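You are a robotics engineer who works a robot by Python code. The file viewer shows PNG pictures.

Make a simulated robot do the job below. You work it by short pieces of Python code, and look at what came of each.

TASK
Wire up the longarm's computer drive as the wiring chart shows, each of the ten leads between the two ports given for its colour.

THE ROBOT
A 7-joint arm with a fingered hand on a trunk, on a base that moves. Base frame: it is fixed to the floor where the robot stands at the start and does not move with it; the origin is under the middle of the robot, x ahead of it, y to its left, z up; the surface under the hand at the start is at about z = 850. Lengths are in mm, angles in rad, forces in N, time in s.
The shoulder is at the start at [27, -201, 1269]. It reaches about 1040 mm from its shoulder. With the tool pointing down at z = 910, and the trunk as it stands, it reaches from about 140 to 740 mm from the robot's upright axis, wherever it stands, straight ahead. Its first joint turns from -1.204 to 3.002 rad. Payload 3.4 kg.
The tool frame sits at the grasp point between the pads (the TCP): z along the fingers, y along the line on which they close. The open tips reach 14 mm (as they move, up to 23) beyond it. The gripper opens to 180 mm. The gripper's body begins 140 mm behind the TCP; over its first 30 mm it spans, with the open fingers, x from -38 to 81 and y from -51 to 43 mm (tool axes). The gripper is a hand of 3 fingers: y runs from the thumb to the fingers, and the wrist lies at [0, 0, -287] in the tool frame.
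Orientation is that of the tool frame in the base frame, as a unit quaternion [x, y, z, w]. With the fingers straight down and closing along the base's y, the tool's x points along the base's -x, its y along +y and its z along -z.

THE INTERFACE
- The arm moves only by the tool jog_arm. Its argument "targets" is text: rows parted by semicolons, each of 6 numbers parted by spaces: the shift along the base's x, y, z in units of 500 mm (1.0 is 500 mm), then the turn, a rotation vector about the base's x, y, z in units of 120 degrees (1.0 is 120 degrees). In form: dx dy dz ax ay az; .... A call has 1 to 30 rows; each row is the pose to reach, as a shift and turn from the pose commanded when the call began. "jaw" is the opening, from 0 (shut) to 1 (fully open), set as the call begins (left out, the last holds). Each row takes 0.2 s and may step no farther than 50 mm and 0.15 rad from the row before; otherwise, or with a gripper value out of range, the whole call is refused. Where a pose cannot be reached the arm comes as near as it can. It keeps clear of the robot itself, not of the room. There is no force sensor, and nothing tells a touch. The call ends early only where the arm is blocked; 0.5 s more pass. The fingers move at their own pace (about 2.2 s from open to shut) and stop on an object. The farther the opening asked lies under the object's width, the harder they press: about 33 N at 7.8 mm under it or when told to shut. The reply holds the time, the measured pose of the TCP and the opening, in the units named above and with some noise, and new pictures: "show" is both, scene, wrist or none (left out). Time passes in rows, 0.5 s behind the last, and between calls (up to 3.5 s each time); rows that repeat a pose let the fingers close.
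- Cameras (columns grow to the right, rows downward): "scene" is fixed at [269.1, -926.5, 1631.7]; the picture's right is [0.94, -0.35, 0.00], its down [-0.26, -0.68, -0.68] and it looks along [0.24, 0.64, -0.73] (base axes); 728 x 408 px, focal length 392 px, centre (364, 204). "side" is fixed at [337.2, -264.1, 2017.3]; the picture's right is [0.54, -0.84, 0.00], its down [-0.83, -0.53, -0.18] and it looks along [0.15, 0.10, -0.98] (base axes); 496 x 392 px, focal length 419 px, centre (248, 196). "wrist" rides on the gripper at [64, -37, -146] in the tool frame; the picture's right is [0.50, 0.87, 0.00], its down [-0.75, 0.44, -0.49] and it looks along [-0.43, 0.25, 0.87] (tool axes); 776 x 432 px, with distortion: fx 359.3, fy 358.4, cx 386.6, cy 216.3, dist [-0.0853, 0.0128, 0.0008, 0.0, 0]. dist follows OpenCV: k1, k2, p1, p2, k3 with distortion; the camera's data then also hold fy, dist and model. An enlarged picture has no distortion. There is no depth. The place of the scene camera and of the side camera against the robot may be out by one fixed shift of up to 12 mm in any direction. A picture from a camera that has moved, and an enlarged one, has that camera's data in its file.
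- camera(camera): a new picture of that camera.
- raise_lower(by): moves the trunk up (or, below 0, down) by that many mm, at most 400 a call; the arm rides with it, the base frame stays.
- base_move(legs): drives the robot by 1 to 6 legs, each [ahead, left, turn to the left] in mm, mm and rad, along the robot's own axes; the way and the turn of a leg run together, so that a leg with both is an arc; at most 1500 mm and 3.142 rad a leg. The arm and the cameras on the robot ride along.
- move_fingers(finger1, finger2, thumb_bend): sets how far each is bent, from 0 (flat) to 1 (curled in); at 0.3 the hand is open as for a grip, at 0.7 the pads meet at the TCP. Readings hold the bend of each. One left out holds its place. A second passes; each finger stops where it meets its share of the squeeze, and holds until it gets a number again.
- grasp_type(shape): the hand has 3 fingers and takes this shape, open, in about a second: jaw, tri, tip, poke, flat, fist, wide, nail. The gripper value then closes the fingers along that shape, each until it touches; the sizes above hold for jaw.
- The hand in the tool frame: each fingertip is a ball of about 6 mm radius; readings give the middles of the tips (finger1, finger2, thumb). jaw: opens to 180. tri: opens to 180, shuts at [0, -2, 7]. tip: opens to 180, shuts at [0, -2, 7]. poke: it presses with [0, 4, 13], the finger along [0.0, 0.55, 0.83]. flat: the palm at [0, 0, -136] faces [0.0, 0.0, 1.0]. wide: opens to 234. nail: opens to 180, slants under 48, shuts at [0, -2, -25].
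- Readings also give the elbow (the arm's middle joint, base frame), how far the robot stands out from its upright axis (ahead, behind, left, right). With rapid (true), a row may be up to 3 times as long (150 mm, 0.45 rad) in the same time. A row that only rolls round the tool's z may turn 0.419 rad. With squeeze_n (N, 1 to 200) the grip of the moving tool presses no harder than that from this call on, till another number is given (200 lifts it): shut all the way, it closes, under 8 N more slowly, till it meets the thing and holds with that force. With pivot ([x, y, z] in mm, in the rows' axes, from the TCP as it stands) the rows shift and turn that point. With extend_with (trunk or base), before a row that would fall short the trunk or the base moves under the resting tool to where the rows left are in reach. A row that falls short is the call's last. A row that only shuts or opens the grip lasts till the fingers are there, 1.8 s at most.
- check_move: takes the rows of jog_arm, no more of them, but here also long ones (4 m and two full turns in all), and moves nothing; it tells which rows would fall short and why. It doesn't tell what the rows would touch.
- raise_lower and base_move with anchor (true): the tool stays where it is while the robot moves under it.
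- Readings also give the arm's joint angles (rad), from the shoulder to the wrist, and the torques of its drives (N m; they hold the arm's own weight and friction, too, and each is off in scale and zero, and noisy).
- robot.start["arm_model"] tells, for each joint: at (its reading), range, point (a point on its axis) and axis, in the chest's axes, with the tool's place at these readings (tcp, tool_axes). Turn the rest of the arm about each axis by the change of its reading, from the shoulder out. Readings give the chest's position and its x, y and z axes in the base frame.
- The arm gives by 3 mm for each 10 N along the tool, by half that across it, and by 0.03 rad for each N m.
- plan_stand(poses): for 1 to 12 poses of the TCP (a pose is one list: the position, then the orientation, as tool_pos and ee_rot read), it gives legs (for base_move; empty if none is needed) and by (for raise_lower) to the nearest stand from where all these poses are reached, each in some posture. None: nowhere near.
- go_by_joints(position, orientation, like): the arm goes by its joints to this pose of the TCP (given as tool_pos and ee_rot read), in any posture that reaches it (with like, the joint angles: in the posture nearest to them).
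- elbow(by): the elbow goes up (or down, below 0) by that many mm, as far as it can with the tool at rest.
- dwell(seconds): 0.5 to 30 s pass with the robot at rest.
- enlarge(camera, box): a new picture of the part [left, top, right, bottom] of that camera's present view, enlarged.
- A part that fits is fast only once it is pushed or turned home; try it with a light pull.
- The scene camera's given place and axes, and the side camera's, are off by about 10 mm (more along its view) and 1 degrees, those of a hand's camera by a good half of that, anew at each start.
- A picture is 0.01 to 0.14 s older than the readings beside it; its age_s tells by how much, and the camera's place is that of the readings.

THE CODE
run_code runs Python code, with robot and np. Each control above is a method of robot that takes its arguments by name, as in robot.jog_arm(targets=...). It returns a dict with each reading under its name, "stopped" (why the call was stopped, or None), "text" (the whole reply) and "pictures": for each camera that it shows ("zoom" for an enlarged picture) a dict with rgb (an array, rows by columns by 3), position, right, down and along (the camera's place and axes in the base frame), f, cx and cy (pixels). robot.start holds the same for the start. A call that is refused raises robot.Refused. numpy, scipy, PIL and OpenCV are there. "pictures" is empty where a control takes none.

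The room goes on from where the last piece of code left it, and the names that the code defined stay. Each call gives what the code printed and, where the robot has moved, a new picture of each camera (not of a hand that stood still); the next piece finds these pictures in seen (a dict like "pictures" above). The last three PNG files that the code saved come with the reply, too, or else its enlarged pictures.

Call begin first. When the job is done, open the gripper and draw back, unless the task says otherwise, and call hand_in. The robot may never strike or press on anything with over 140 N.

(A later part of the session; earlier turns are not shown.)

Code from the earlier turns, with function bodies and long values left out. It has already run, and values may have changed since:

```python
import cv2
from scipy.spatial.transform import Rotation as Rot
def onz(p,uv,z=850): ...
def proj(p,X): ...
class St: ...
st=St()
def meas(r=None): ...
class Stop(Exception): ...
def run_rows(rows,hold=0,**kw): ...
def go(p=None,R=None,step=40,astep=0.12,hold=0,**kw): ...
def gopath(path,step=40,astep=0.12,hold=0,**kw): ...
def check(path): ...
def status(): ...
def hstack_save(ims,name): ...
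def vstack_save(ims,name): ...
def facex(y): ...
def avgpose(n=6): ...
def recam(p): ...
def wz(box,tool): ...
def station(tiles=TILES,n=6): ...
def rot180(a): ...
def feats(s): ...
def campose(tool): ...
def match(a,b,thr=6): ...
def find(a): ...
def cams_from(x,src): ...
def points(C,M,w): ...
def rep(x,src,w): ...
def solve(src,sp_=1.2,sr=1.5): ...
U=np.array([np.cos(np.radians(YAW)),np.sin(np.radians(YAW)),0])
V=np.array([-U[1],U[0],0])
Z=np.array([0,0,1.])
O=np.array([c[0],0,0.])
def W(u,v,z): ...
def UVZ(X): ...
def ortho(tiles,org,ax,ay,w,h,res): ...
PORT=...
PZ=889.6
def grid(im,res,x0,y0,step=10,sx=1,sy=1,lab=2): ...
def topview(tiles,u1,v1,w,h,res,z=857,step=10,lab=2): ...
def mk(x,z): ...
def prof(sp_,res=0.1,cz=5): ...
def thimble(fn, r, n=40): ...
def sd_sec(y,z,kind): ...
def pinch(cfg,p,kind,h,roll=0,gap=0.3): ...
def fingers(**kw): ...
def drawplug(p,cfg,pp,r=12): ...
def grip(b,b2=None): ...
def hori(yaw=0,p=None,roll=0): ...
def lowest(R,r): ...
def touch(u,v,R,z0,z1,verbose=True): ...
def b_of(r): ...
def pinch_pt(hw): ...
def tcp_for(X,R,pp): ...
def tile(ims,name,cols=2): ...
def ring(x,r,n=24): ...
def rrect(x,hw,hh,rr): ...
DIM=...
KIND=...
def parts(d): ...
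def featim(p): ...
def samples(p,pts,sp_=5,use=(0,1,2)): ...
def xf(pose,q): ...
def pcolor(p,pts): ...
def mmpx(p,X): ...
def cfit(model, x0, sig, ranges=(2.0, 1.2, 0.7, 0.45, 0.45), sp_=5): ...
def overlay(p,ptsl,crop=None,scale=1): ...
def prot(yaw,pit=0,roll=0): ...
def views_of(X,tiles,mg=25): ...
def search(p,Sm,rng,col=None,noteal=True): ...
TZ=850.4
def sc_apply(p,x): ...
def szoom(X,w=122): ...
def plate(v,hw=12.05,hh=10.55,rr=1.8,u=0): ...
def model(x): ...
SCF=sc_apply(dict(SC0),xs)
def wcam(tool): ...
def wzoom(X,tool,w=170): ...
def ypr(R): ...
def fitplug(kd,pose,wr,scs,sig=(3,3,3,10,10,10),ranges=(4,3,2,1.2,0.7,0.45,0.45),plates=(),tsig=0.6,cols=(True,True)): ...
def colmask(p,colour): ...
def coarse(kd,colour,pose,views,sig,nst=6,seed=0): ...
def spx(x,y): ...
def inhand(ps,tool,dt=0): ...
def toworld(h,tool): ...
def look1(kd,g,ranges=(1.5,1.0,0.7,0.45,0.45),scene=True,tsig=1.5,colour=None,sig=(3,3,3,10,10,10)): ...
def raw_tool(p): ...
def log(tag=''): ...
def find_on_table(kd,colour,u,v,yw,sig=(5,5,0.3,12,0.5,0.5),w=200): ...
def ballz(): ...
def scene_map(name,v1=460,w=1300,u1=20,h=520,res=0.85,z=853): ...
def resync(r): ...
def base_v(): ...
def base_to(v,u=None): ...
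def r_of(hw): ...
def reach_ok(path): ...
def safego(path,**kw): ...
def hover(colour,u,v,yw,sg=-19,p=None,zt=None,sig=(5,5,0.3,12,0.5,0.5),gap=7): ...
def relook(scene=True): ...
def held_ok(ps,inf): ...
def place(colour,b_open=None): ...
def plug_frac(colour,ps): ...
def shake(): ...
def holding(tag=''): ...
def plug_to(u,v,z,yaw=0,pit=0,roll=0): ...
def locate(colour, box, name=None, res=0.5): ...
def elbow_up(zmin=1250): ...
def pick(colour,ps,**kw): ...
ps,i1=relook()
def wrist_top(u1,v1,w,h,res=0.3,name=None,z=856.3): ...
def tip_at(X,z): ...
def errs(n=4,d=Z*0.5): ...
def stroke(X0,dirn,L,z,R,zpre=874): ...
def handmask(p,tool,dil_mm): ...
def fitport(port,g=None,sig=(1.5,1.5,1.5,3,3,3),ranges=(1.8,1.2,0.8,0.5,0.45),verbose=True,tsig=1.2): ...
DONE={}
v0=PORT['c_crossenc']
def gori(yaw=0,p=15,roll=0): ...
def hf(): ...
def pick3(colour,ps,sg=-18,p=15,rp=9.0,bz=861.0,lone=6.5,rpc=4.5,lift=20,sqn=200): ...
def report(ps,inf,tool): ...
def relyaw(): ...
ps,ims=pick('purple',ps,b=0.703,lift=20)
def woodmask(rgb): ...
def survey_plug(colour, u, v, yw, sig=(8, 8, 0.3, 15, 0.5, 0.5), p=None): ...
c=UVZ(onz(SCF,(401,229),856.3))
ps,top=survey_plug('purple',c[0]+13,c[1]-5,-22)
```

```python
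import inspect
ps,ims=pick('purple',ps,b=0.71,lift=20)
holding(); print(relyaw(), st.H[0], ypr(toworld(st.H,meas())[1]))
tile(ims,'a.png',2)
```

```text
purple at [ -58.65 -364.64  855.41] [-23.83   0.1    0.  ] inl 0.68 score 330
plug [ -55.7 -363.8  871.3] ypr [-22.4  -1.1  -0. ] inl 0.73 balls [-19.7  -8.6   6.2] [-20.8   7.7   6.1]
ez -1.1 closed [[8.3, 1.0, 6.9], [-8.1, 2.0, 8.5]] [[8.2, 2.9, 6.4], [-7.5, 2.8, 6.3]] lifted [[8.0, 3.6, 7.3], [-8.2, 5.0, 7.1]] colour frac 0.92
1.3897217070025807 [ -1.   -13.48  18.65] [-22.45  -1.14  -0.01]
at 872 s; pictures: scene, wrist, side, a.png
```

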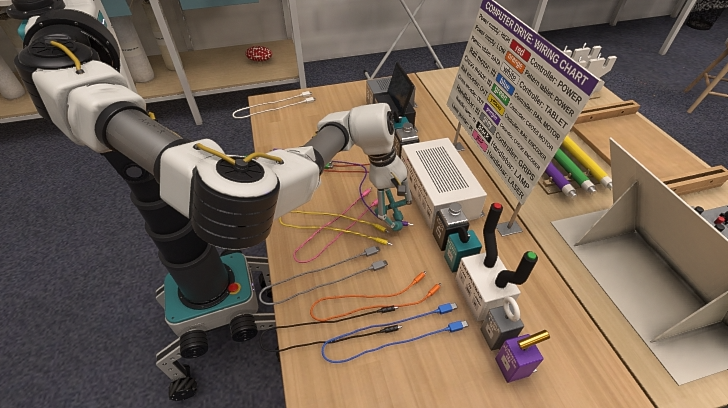

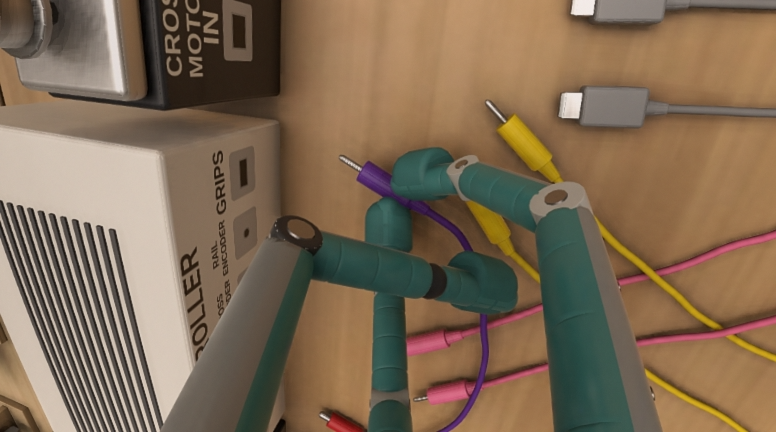

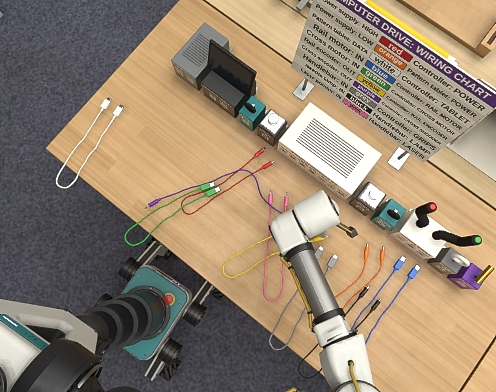

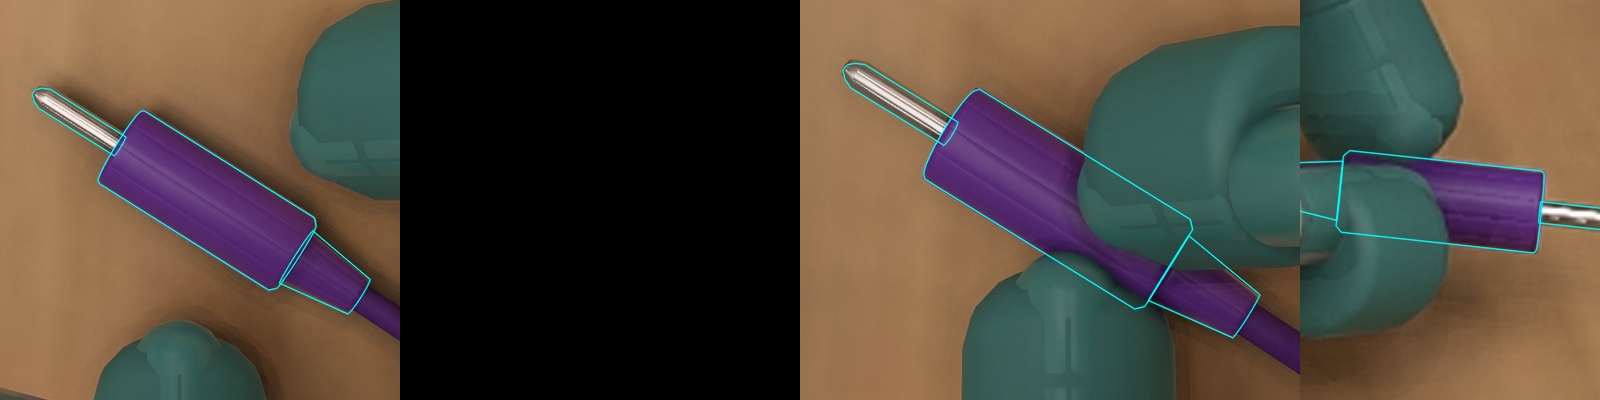

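```python
v0=PORT['c_crossenc']
p,R=plug_to(-50,-345,884,-10); go(p,R,step=10,astep=0.06); holding()
p,R=plug_to(-45,v0,PZ,0); go(p,R,step=10,astep=0.06); holding()
ps,im=relook()
p,R=plug_to(-22,v0,PZ,0); go(p,R,step=6,astep=0.04,hold=2); holding()
ps,inf,im2=fitport('c_crossenc')
tile([im,im2],'a.png',1); log()
```

```text
plug [ -44.9 -297.3  887.6] ypr [-0.6  1.6 -0.3] inl 0.70 balls [-19.6  -8.6   6.3] [-20.7   7.6   6.3]
tip [-8.93 -3.64 -1.54] root [-22.63  -3.6   -1.7 ] ypr [-0.2  0.7 -0.2] inl 0.72 dt [-2.4 -1.6 -0. ] [0.1 0.3] balls [-19.5  -8.4   6. ] [-20.6   7.8   6. ]
 t 876.4 err [ 1.79 -1.75 -2.26] [ 0.13  0.13 -0.12] ft [[8.0, 3.6, 7.3], [-8.2, 5.0, 7.1]] [0.69, 0.69] tq [18.54, 0.91, 11.58, 1.55, -1.02, 0.11]
at 876 s; pictures: scene, wrist, side, a.png
```

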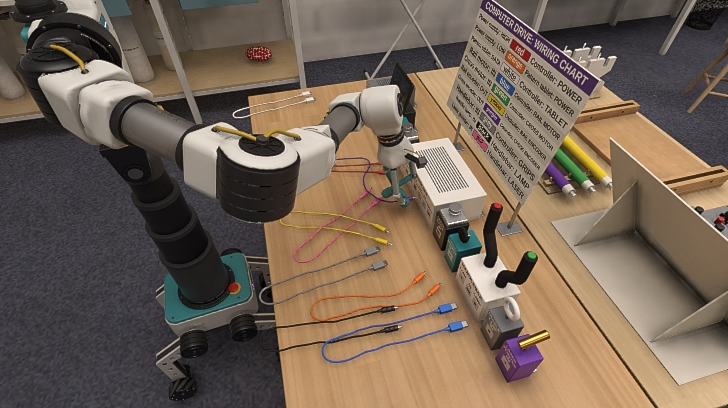

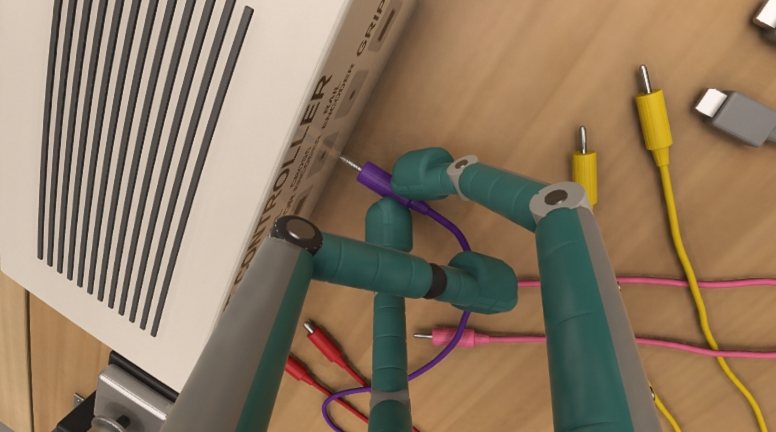

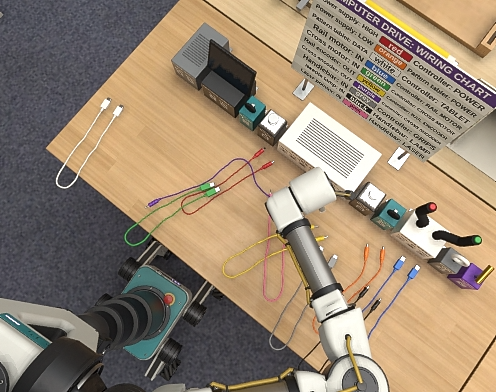

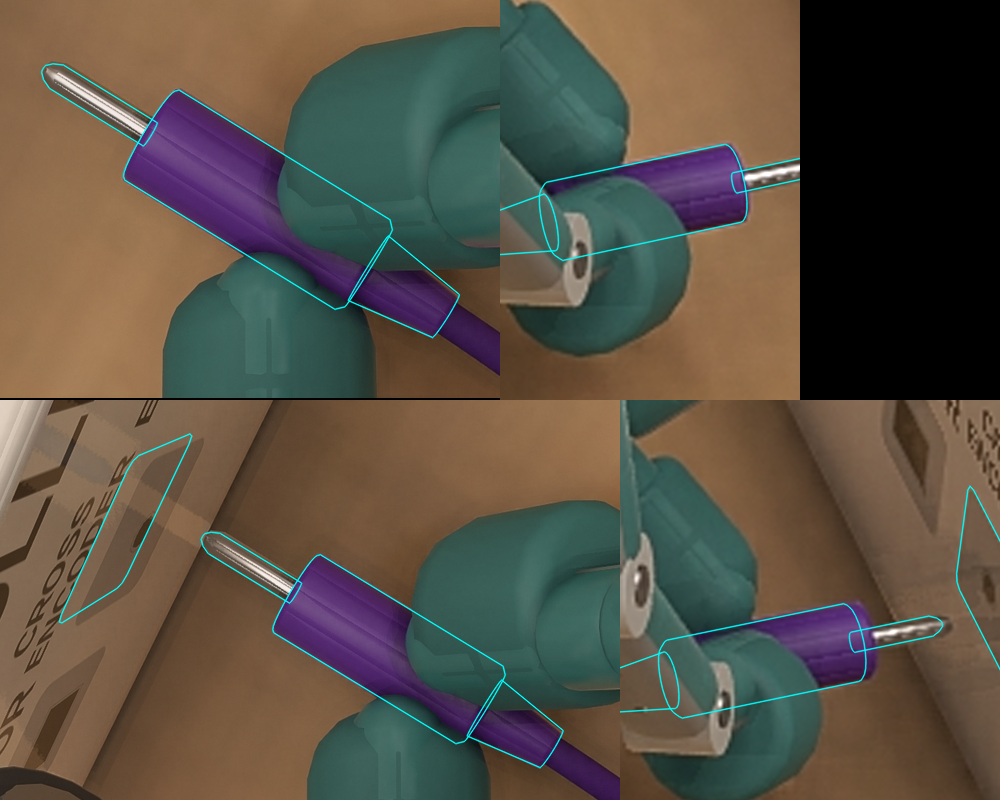

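```python
def fitport(port,g=None,sig=(1.5,1.5,1.5,3,3,3),verbose=True,tsig=1.2,views=None):
    kd=KIND[st.colour];d=DIM[kd];tool=meas();g=g or toworld(st.H,tool);v0=PORT[port];C=W(0,v0,PZ)
    pts0=[xf(g,q) for q in parts(d)];wc=wcam(tool);uv=proj(wc,np.vstack(pts0+[plate(v0)]));lo,hi=uv.min(0)-14,uv.max(0)+12
    w=max(hi[0]-lo[0],(hi[1]-lo[1])*776/432,170);c=(lo+hi)/2;a=432/776
    wv=recam(wz([c[0]-w/2,c[1]-w*a/2,c[0]+w/2,c[1]+w*a/2],tool));sv=szoom((g[0]+C)/2)
    pl=[]
    for t in (wv,sv):
        featim(t);hm=handmask(t,tool,2.5);t['teal']=t['teal']*hm
        occ=handmask(t,tool,1.0)
        for q in pts0:
            u=proj(t,q);cv2.fillConvexPoly(occ,cv2.convexHull(u.astype(np.int32)),1)
        for k,vv in PORT.items():
            if k in DONE and k!=port:
                for q in parts(DIM[KIND[DONE[k]]])[::2]: cv2.fillConvexPoly(occ,cv2.convexHull(proj(t,xf((W(0,vv,PZ),prot(0)),q)).astype(np.int32)),1)
        kk=int(1.0/mmpx(t,C))*2+1;t2=dict(t);t2['teal']=cv2.dilate(occ,np.ones((kk,kk),np.uint8)).astype(np.float32)
        for k,vv in PORT.items():
            u=proj(t,plate(vv))
            if abs(vv-v0)<75 and ((u>5).all(1)&(u[:,0]<t['rgb'].shape[1]-5)&(u[:,1]<t['rgb'].shape[0]-5)).mean()>0.45: pl.append((t,t2,plate(vv)))
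    P0=parts(d);piv=np.array([-8,0,0.]);c0=xf(g,piv);w0=wv['position'].copy();s0=sv['position'].copy()
    def getp(x):
        R=g[1]*Rot.from_euler('ZYX',[x[3],-x[4],x[5]],degrees=True); return (c0+x[:3]+x[6:9]-R.apply(piv),R)
    def setc(x):
        wv['position']=w0+x[6:9];sv['position']=s0+x[9]*sv['right']+x[10]*sv['down']
        for t,t2,q in pl: t2['position']=t['position']
    def model(x,wp=True):
        setc(x);pts=[xf(getp(x),q) for q in P0]
        return [(wv,pts,(0,1,2),True),(sv,pts,(0,1,2),True)]+[(t2,[q],(0,),True) for t,t2,q in pl if wp or t is sv]
    sg=list(sig)+[tsig]*3+[0.4,0.4]
    if d['t']=='c': sg[5]=0.01
    x,inf=cfit(lambda x:model(x,False),np.zeros(11),sg,(2.5,1.8,1.2,0.7,0.45)); model(x); x1=x.copy()
    t1=UVZ(xf(getp(x),[d['ml'],0,0]))-[0,v0,PZ]
    x,inf=cfit(model,x,sg,(1.2,0.8,0.5,0.45));model(x);ps=getp(x);inf['dt']=x[6:9];inf['pts']=[xf(ps,q) for q in P0]
    tip=UVZ(xf(ps,[d['ml'],0,0]))-[0,v0,PZ];root=UVZ(ps[0])-[0,v0,PZ];inf['tip']=tip;inf['root']=root
    b=[ps[1].inv().apply(tool[0]+inf['dt']+tool[1].apply(f)-ps[0]) for f in st.last['fingertips'][:2]]
    if verbose: print('tip',tip,'(pre',t1.round(1),') root',root,'ypr',ypr(ps[1]).round(1),'inl %.2f'%inf['inl'],'dt',UVZ(inf['dt']+O).round(1),x[9:].round(1),'balls',b[0].round(1),b[1].round(1))
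    ims=[]
    for t,sc,cr in ((wv,1,(700,430)),(sv,3,(700,430))):
        ims.append(overlay(t,inf['pts']+[plate(v0)],cr,sc))
    st.H=inhand(ps,tool,inf['dt']);st.wv,st.sv=wv,sv
    return ps,inf,np.hstack(ims)
ps,inf,im2=fitport('c_crossenc')
tile([im2,np.hstack([st.wv['rgb'][:408],st.sv['rgb'][:408]])],'a.png',1)
```

```text
tip [-6.92 -2.45 -2.96] (pre [-6.7 -2.2 -3.1] ) root [-20.62  -2.52  -2.86] ypr [ 0.3 -0.4 -0.2] inl 0.85 dt [-0.3 -0.7 -0.7] [0.1 0.3] balls [-19.6  -8.4   6.1] [-20.6   7.8   6. ]
at 876 s; pictures: a.png
```

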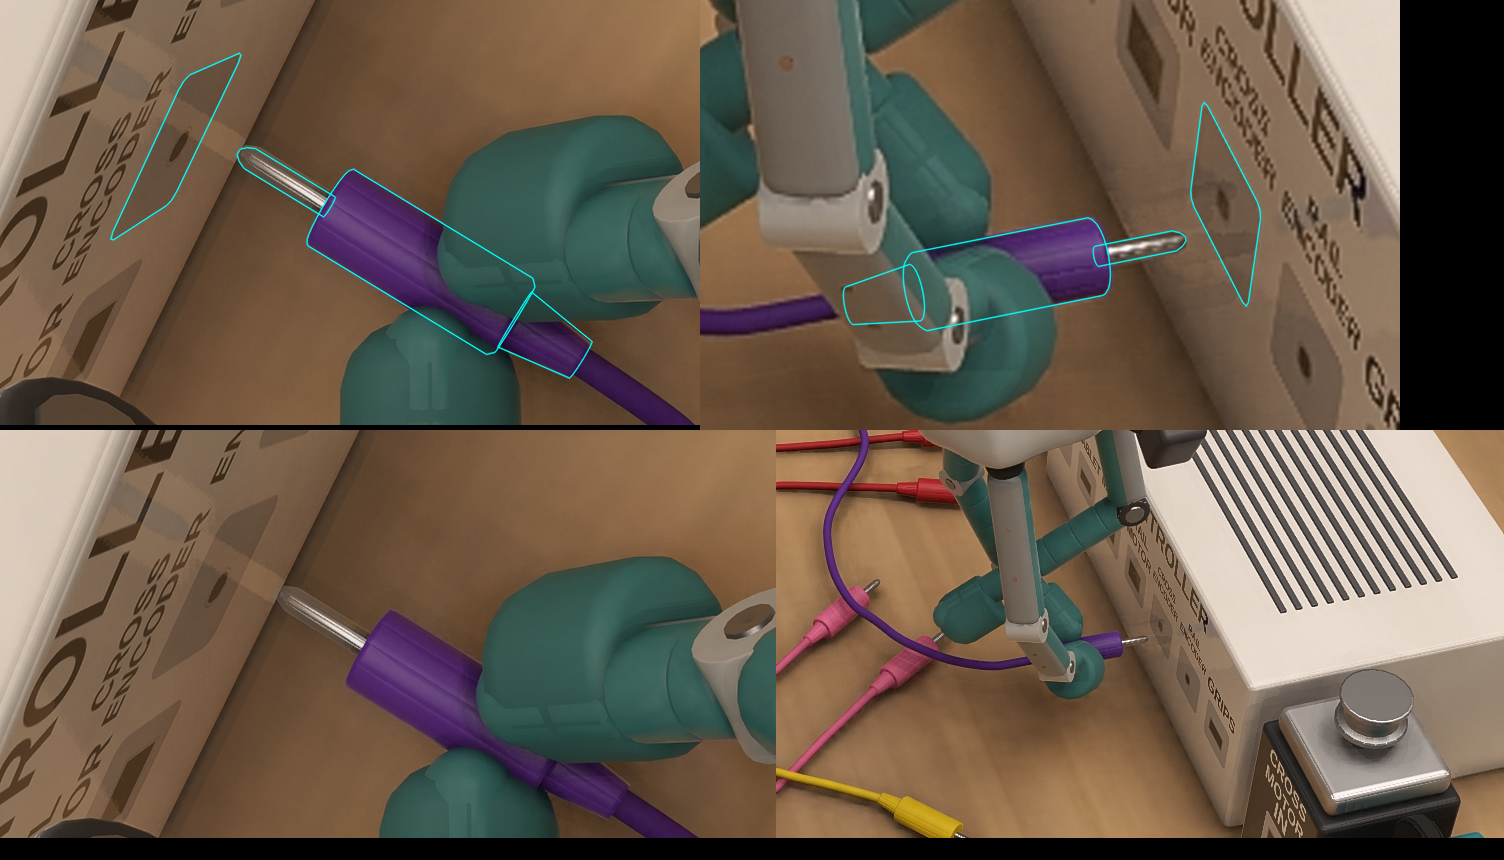

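```python
def nudge(du=0,dv=0,dz=0,step=2,hold=1):
    go(st.p+U*du+V*dv+Z*dz,step=step,hold=hold)
ims=[]
t=inf['tip']; nudge(2,-t[1],-t[2]); ps,inf,im=fitport('c_crossenc'); ims.append(im); log()
t=inf['tip']; nudge(-2.5-t[0],-t[1],-t[2]); ps,inf,im=fitport('c_crossenc'); ims.append(im); log()
t=inf['tip']; nudge(-1.2-t[0],-t[1],-t[2]); ps,inf,im=fitport('c_crossenc'); ims.append(im); log()
tile(ims,'a.png',1)
```

```text
tip [-5.07 -1.23 -0.3 ] (pre [-4.9 -1.1 -0.4] ) root [-18.77  -1.34  -0.13] ypr [ 0.5 -0.7 -0.1] inl 0.86 dt [ 0.9 -0.6  0. ] [0.1 0.3] balls [-19.7  -8.5   6.3] [-20.7   7.8   6.2]
 t 877.2 err [ 0.4  -3.33 -2.92] [ 0.21  0.04 -0.11] ft [[8.0, 3.6, 7.3], [-8.2, 5.0, 7.1]] [0.69, 0.69] tq [20.5, 0.47, 10.97, 1.07, -1.02, 0.04]
tip [-3.12 -0.17  1.02] (pre [-3.2 -0.5  1.4] ) root [-16.82  -0.32   1.29] ypr [ 0.6 -1.1 -0.1] inl 0.85 dt [ 0.5  0.2 -0.3] [0.1 0.2] balls [-19.8  -8.5   6.4] [-20.7   7.7   6.3]
 t 877.9 err [ 0.13 -4.43 -1.22] [ 0.21  0.04 -0.11] ft [[8.0, 3.6, 7.3], [-8.2, 5.0, 7.1]] [0.69, 0.69] tq [20.08, 0.27, 11.47, 1.15, -0.88, -0.12]
tip [-1.01 -0.06  0.93] (pre [-1.   0.5  0.3] ) root [-14.71   0.     0.72] ypr [-0.2  0.9 -0.1] inl 0.83 dt [ 0.7 -0.2  0.7] [0.1 0.3] balls [-19.5  -8.6   6.5] [-20.6   7.7   6.4]
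 t 878.6 err [ 0.12 -3.61 -2.39] [ 0.21  0.04 -0.11] ft [[8.0, 3.6, 7.3], [-8.2, 5.0, 7.1]] [0.69, 0.69] tq [19.28, 0.01, 11.55, 0.65, -1.22, 0.25]
at 879 s; pictures: scene, wrist, side, a.png
```

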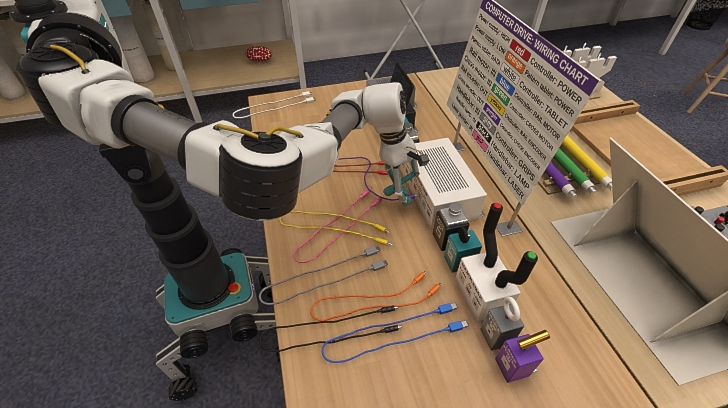

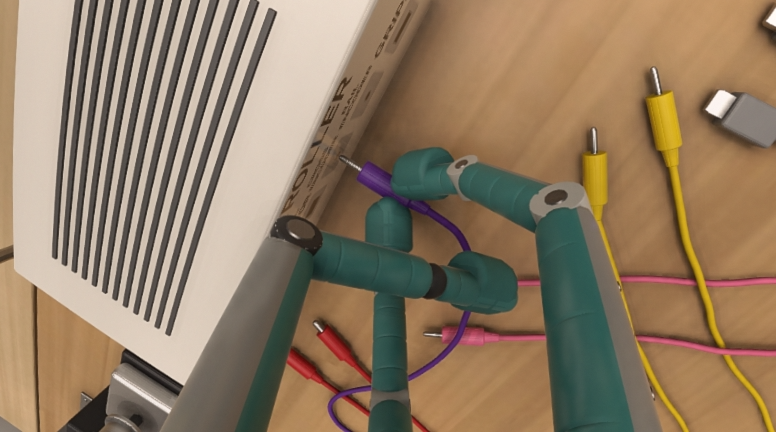

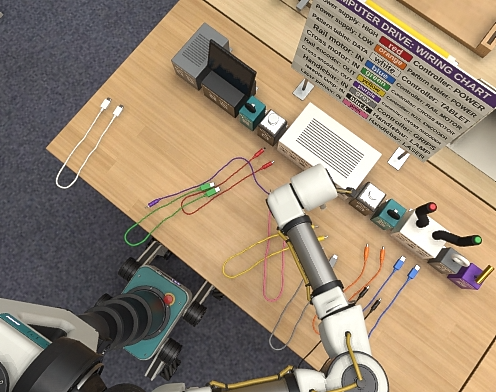

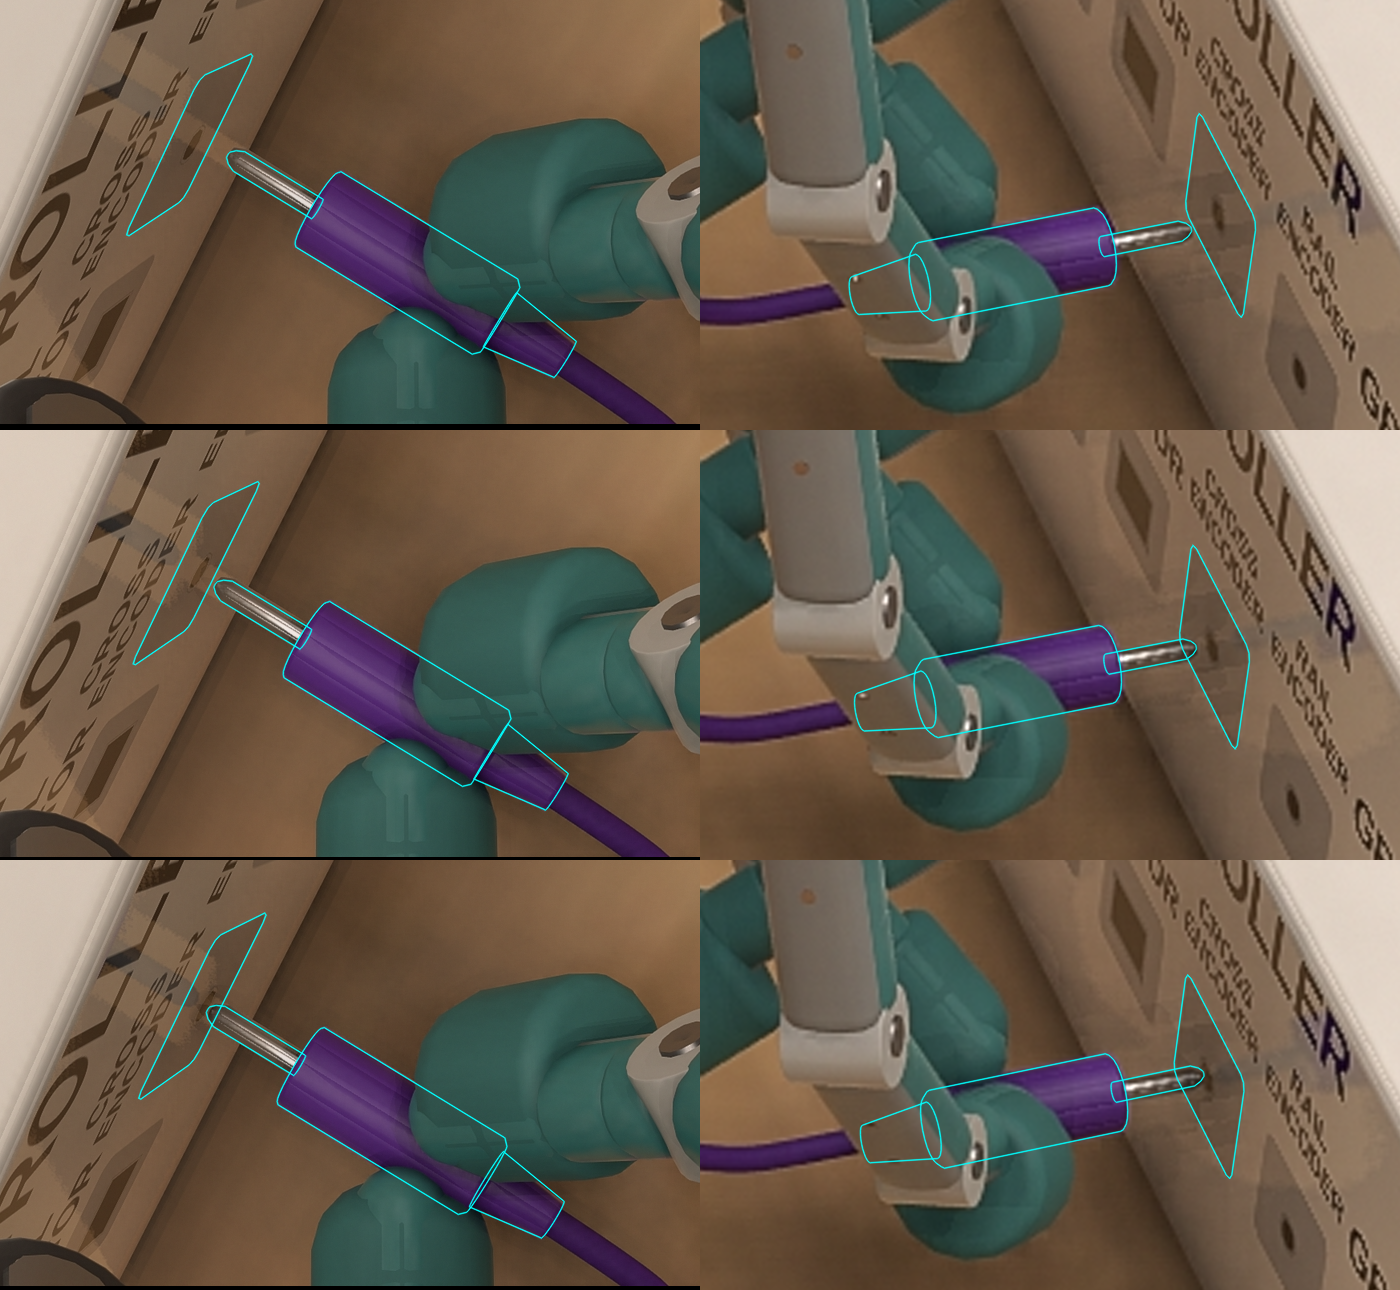

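```python
ims=[]
nudge(0.3,0,-0.7); ps,inf,im=fitport('c_crossenc'); ims.append(im); log()
nudge(2.5,0,0,step=1); ps,inf,im=fitport('c_crossenc'); ims.append(im); log()
tile(ims+[np.hstack([st.wv['rgb'][:408],st.sv['rgb'][:408]])],'a.png',1)
```

```text
tip [-0.76  0.28  0.47] (pre [-0.8  0.6  0.3] ) root [-14.46   0.31   0.31] ypr [-0.1  0.6 -0.1] inl 0.83 dt [ 0.7 -0.1  0.5] [0.1 0.3] balls [-19.5  -8.5   6.3] [-20.6   7.7   6.3]
 t 879.1 err [ 0.1  -3.38 -1.99] [ 0.21  0.04 -0.11] ft [[8.0, 3.6, 7.3], [-8.2, 5.0, 7.1]] [0.69, 0.69] tq [20.16, 0.48, 10.77, 1.47, -1.13, 0.16]
tip [1.25 0.02 0.02] (pre [ 1.2  0.3 -0.1] ) root [-12.45   0.11  -0.28] ypr [-0.4  1.3 -0.1] inl 0.84 dt [ 1.  -0.3  0.5] [0.1 0.2] balls [-19.5  -8.7   6.7] [-20.7   7.5   6.7]
 t 880.3 err [-0.79 -3.42 -2.29] [ 0.21  0.04 -0.11] ft [[8.0, 3.6, 7.3], [-8.2, 5.0, 7.1]] [0.69, 0.69] tq [20.29, 0.21, 11.34, 0.86, -1.02, 0.0]
at 880 s; pictures: scene, wrist, side, a.png
```

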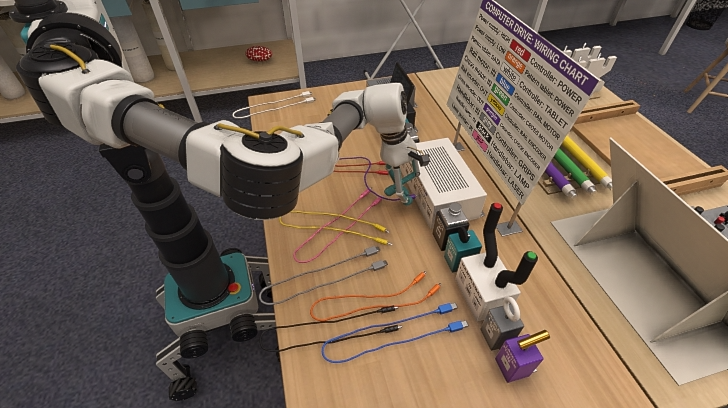

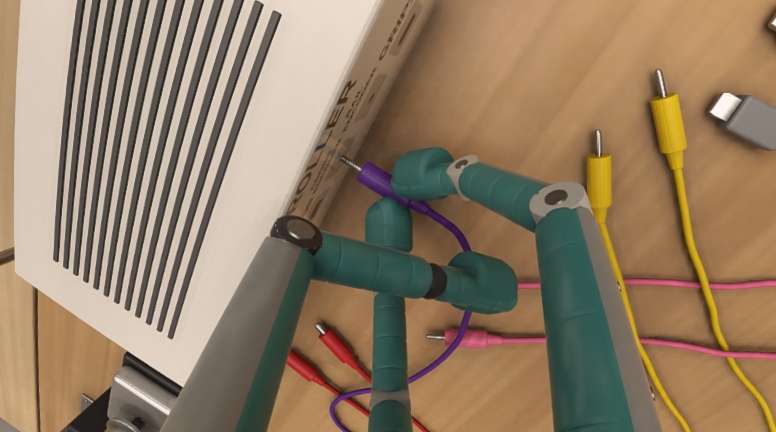

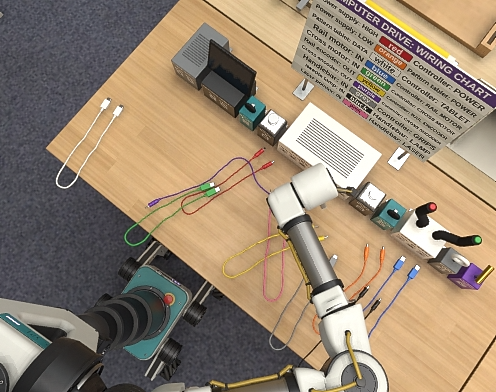

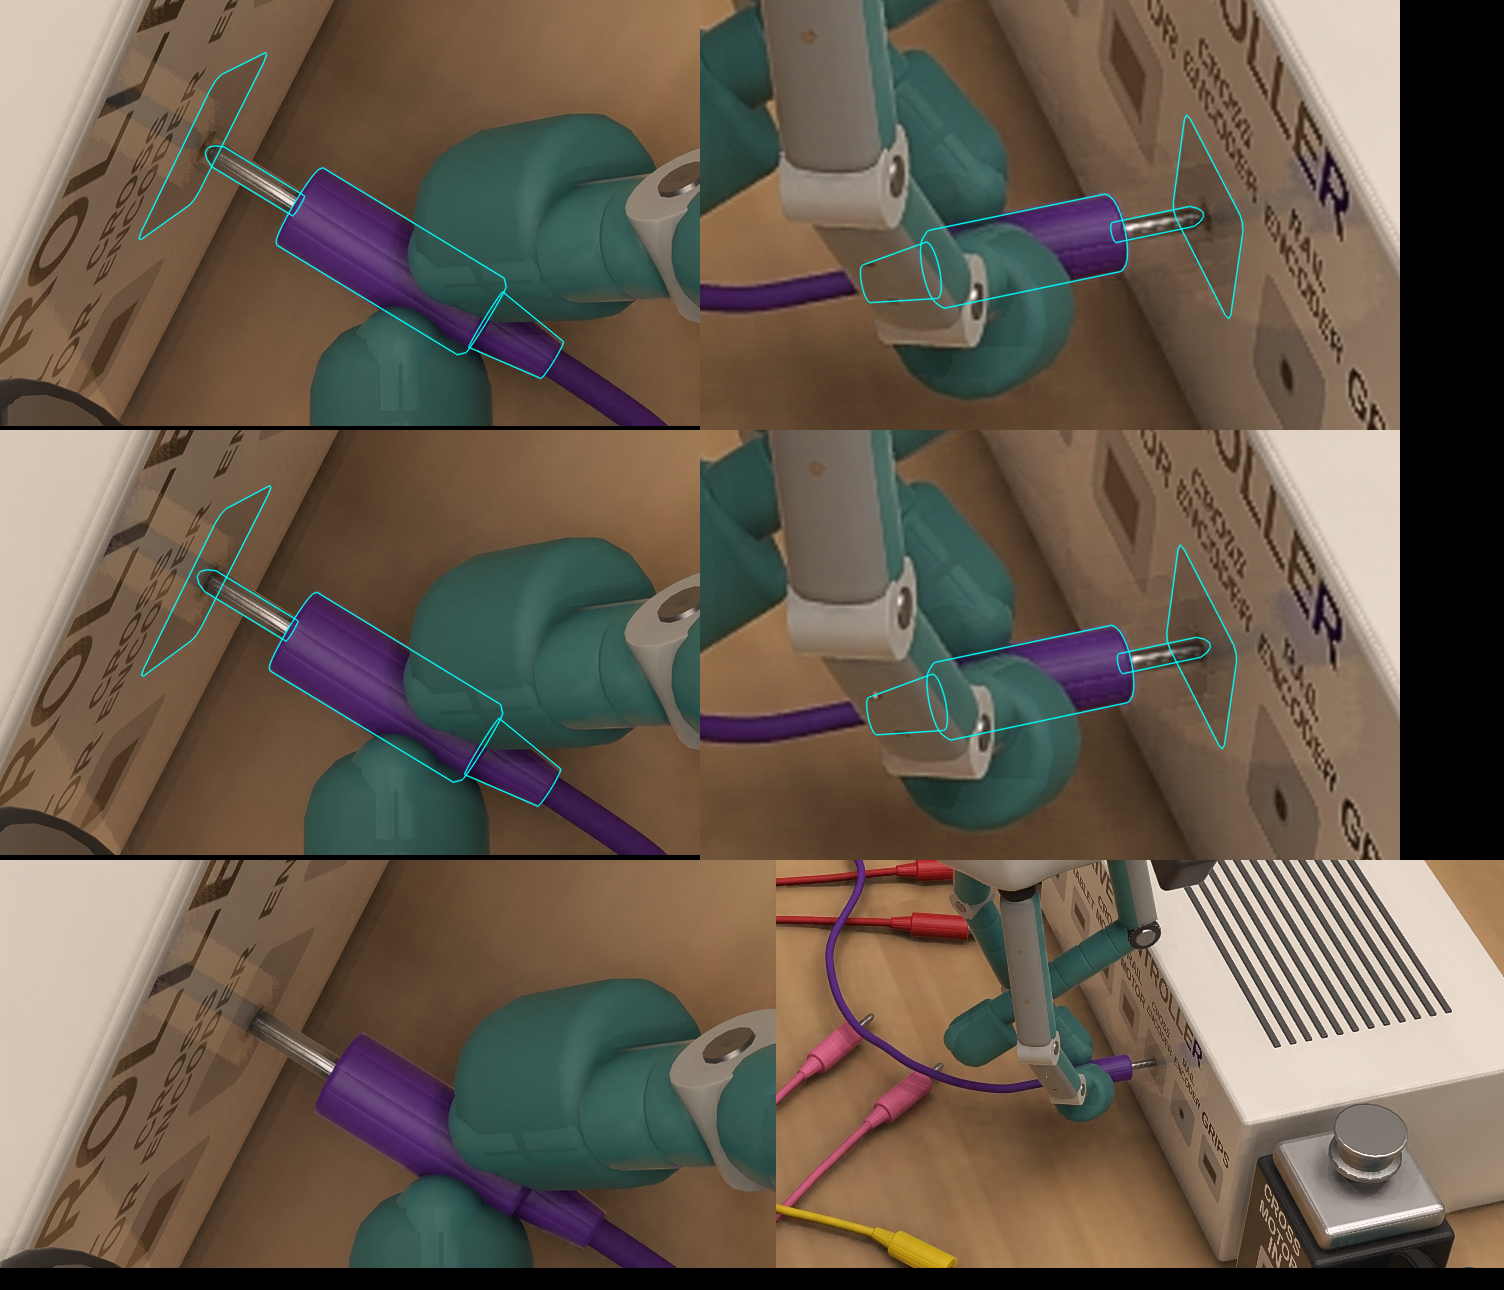

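```python
ims=[]
for k in range(3):
    nudge(3,0,0,step=1); ps,inf,im=fitport('c_crossenc'); ims.append(im); log()
    if abs(ypr(ps[1])[0])>4: break
tile(ims,'a.png',1)
```

```text
tip [ 2.72 -0.02  0.75] (pre [2.7 0.2 0.7] ) root [-10.97   0.2    0.2 ] ypr [-0.9  2.3 -0.3] inl 0.84 dt [ 1.7 -0.7 -0. ] [0.1 0.2] balls [-20.5  -8.7   7.4] [-20.    7.5   6.9]
 t 881.1 err [-2.34 -2.78 -1.49] [ 0.06  0.21 -0.13] ft [[8.0, 5.3, 6.5], [-8.2, 5.0, 7.1]] [0.69, 0.69] tq [20.73, 0.07, 11.18, 0.62, -1.38, 0.21]
tip [ 8.92  0.51 -0.59] (pre [8.6 0.1 0.5] ) root [-4.71  0.19 -1.99] ypr [ 1.3  5.8 -0.1] inl 0.83 dt [ 1.1 -1.  -1.1] [0.1 0.2] balls [-17.1  -4.3  11.5] [-16.6   5.1  11.9]
 t 882.5 err [ 0.07 -2.64 -0.19] [ 0.29  0.12 -0.1 ] ft [[4.1, 1.2, 6.8], [-5.3, 1.0, 6.4]] [0.7, 0.71] tq [19.12, 0.32, 10.46, 2.32, -0.86, 0.05]
tip [ 8.21  2.44 -2.62] (pre [ 8.7  1.1 -0.8] ) root [-5.42  1.97 -3.93] ypr [ 2.   5.5 -0.2] inl 0.67 dt [ 0.3 -0.3 -0.7] [0.1 0.1] balls [-16.9  -6.4  15.4] [-16.4   3.1  14.2]
 t 883.6 err [-1.47 -3.2  -0.19] [ 0.29  0.12 -0.1 ] ft [[4.8, 2.0, 4.9], [-4.7, 2.2, 6.1]] [0.7, 0.71] tq [20.19, 0.33, 10.72, 0.56, -1.24, 0.04]
at 884 s; pictures: scene, wrist, side, a.png
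```

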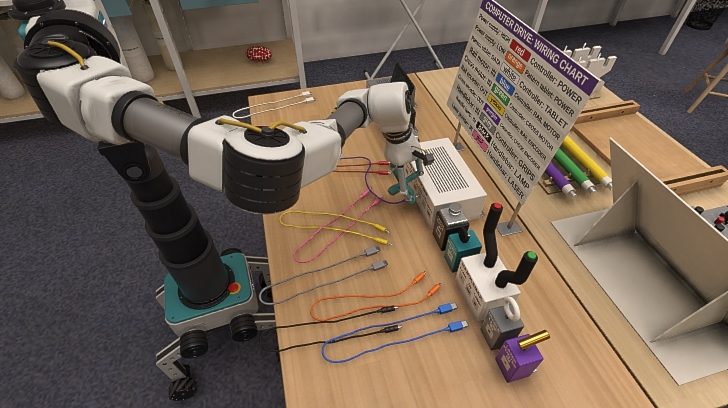

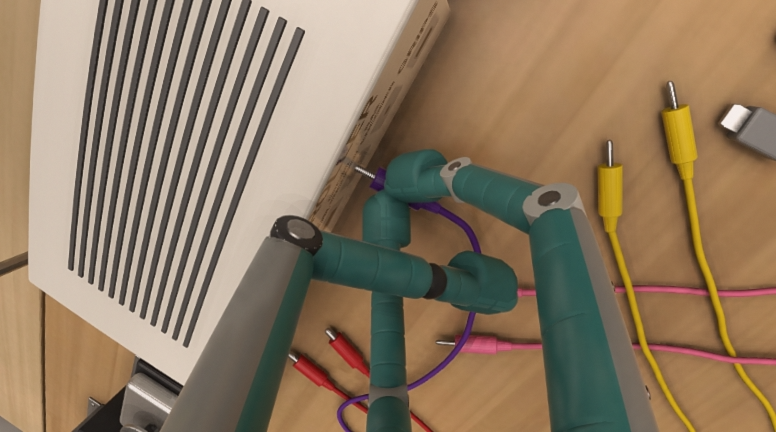

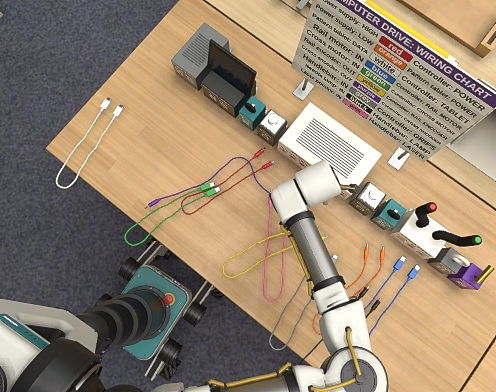

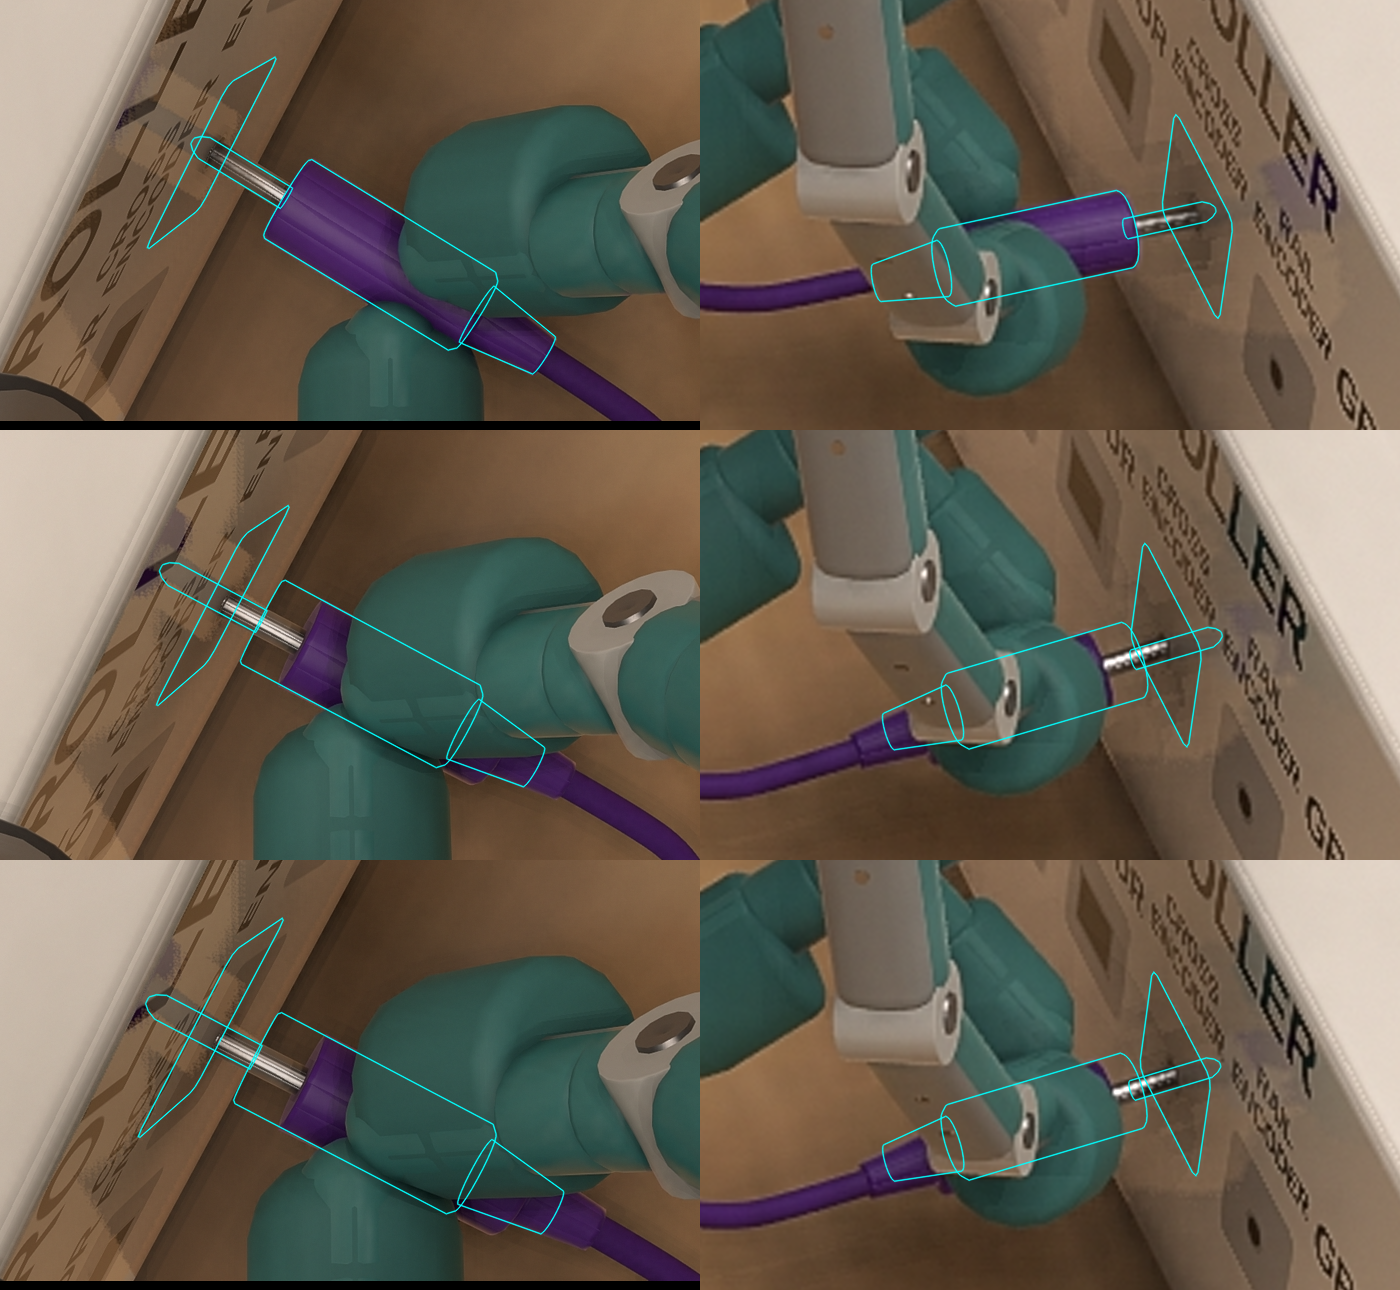

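```python
print(st.last['text'])
go(st.p+Z*12,step=3)
grip(b_of(30))
g=(W(-11,v0,PZ-1.5),prot(0,7))
ps,inf,im=fitport('c_crossenc',g=g,sig=(3,2,2,5,6,3))
tile([im,np.hstack([st.wv['rgb'][:408],st.sv['rgb'][:408]])],'a.png',1)
```

```text
time: 883.6
tool_pos: [632.7, -289.3, 905.3]
ee_rot: [-0.659, 0.742, -0.091, 0.084]
width: 52.6
shape: fingers
bend: [0.7, 0.71, 1.0]
fingertips: [[4.8, 2.0, 4.9], [-4.7, 2.2, 6.1], [0.6, 54.0, -38.3]]
joint angles: [1.508, 0.916, -1.824, 1.82, 1.208, -1.162, -2.018]
joint torques: [20.19, 0.33, 10.72, 0.56, -1.24, 0.04, -0.06]
elbow: [272.2, -495.7, 1275.4]
joints allow a turn about the tool's z of: [5.236, -1.047]
trunk travel left (down, up): [-409.0, 133.0]
robot x, y, heading: [-5.0, -3.0, -0.003]
stands out: [664.0, 259.0, 247.0, 572.0]
chest position: [3.6, -11.1, 1305.1]
chest axes: [[0.9999, -0.0051, -0.0147], [0.0052, 1.0, 0.0046], [0.0147, -0.0047, 0.9999]]
tip [ 3.08  0.14 -0.03] (pre [ 3.8  1.7 -2.1] ) root [-10.49   0.13  -1.88] ypr [ 0.   7.7 -0. ] inl 0.84 dt [ 0.6 -0.4  0.8] [0.1 0.3] balls [-19.9 -27.1  21.6] [-18.2  26.7  22.3]
at 886 s; pictures: scene, wrist, side, a.png
```

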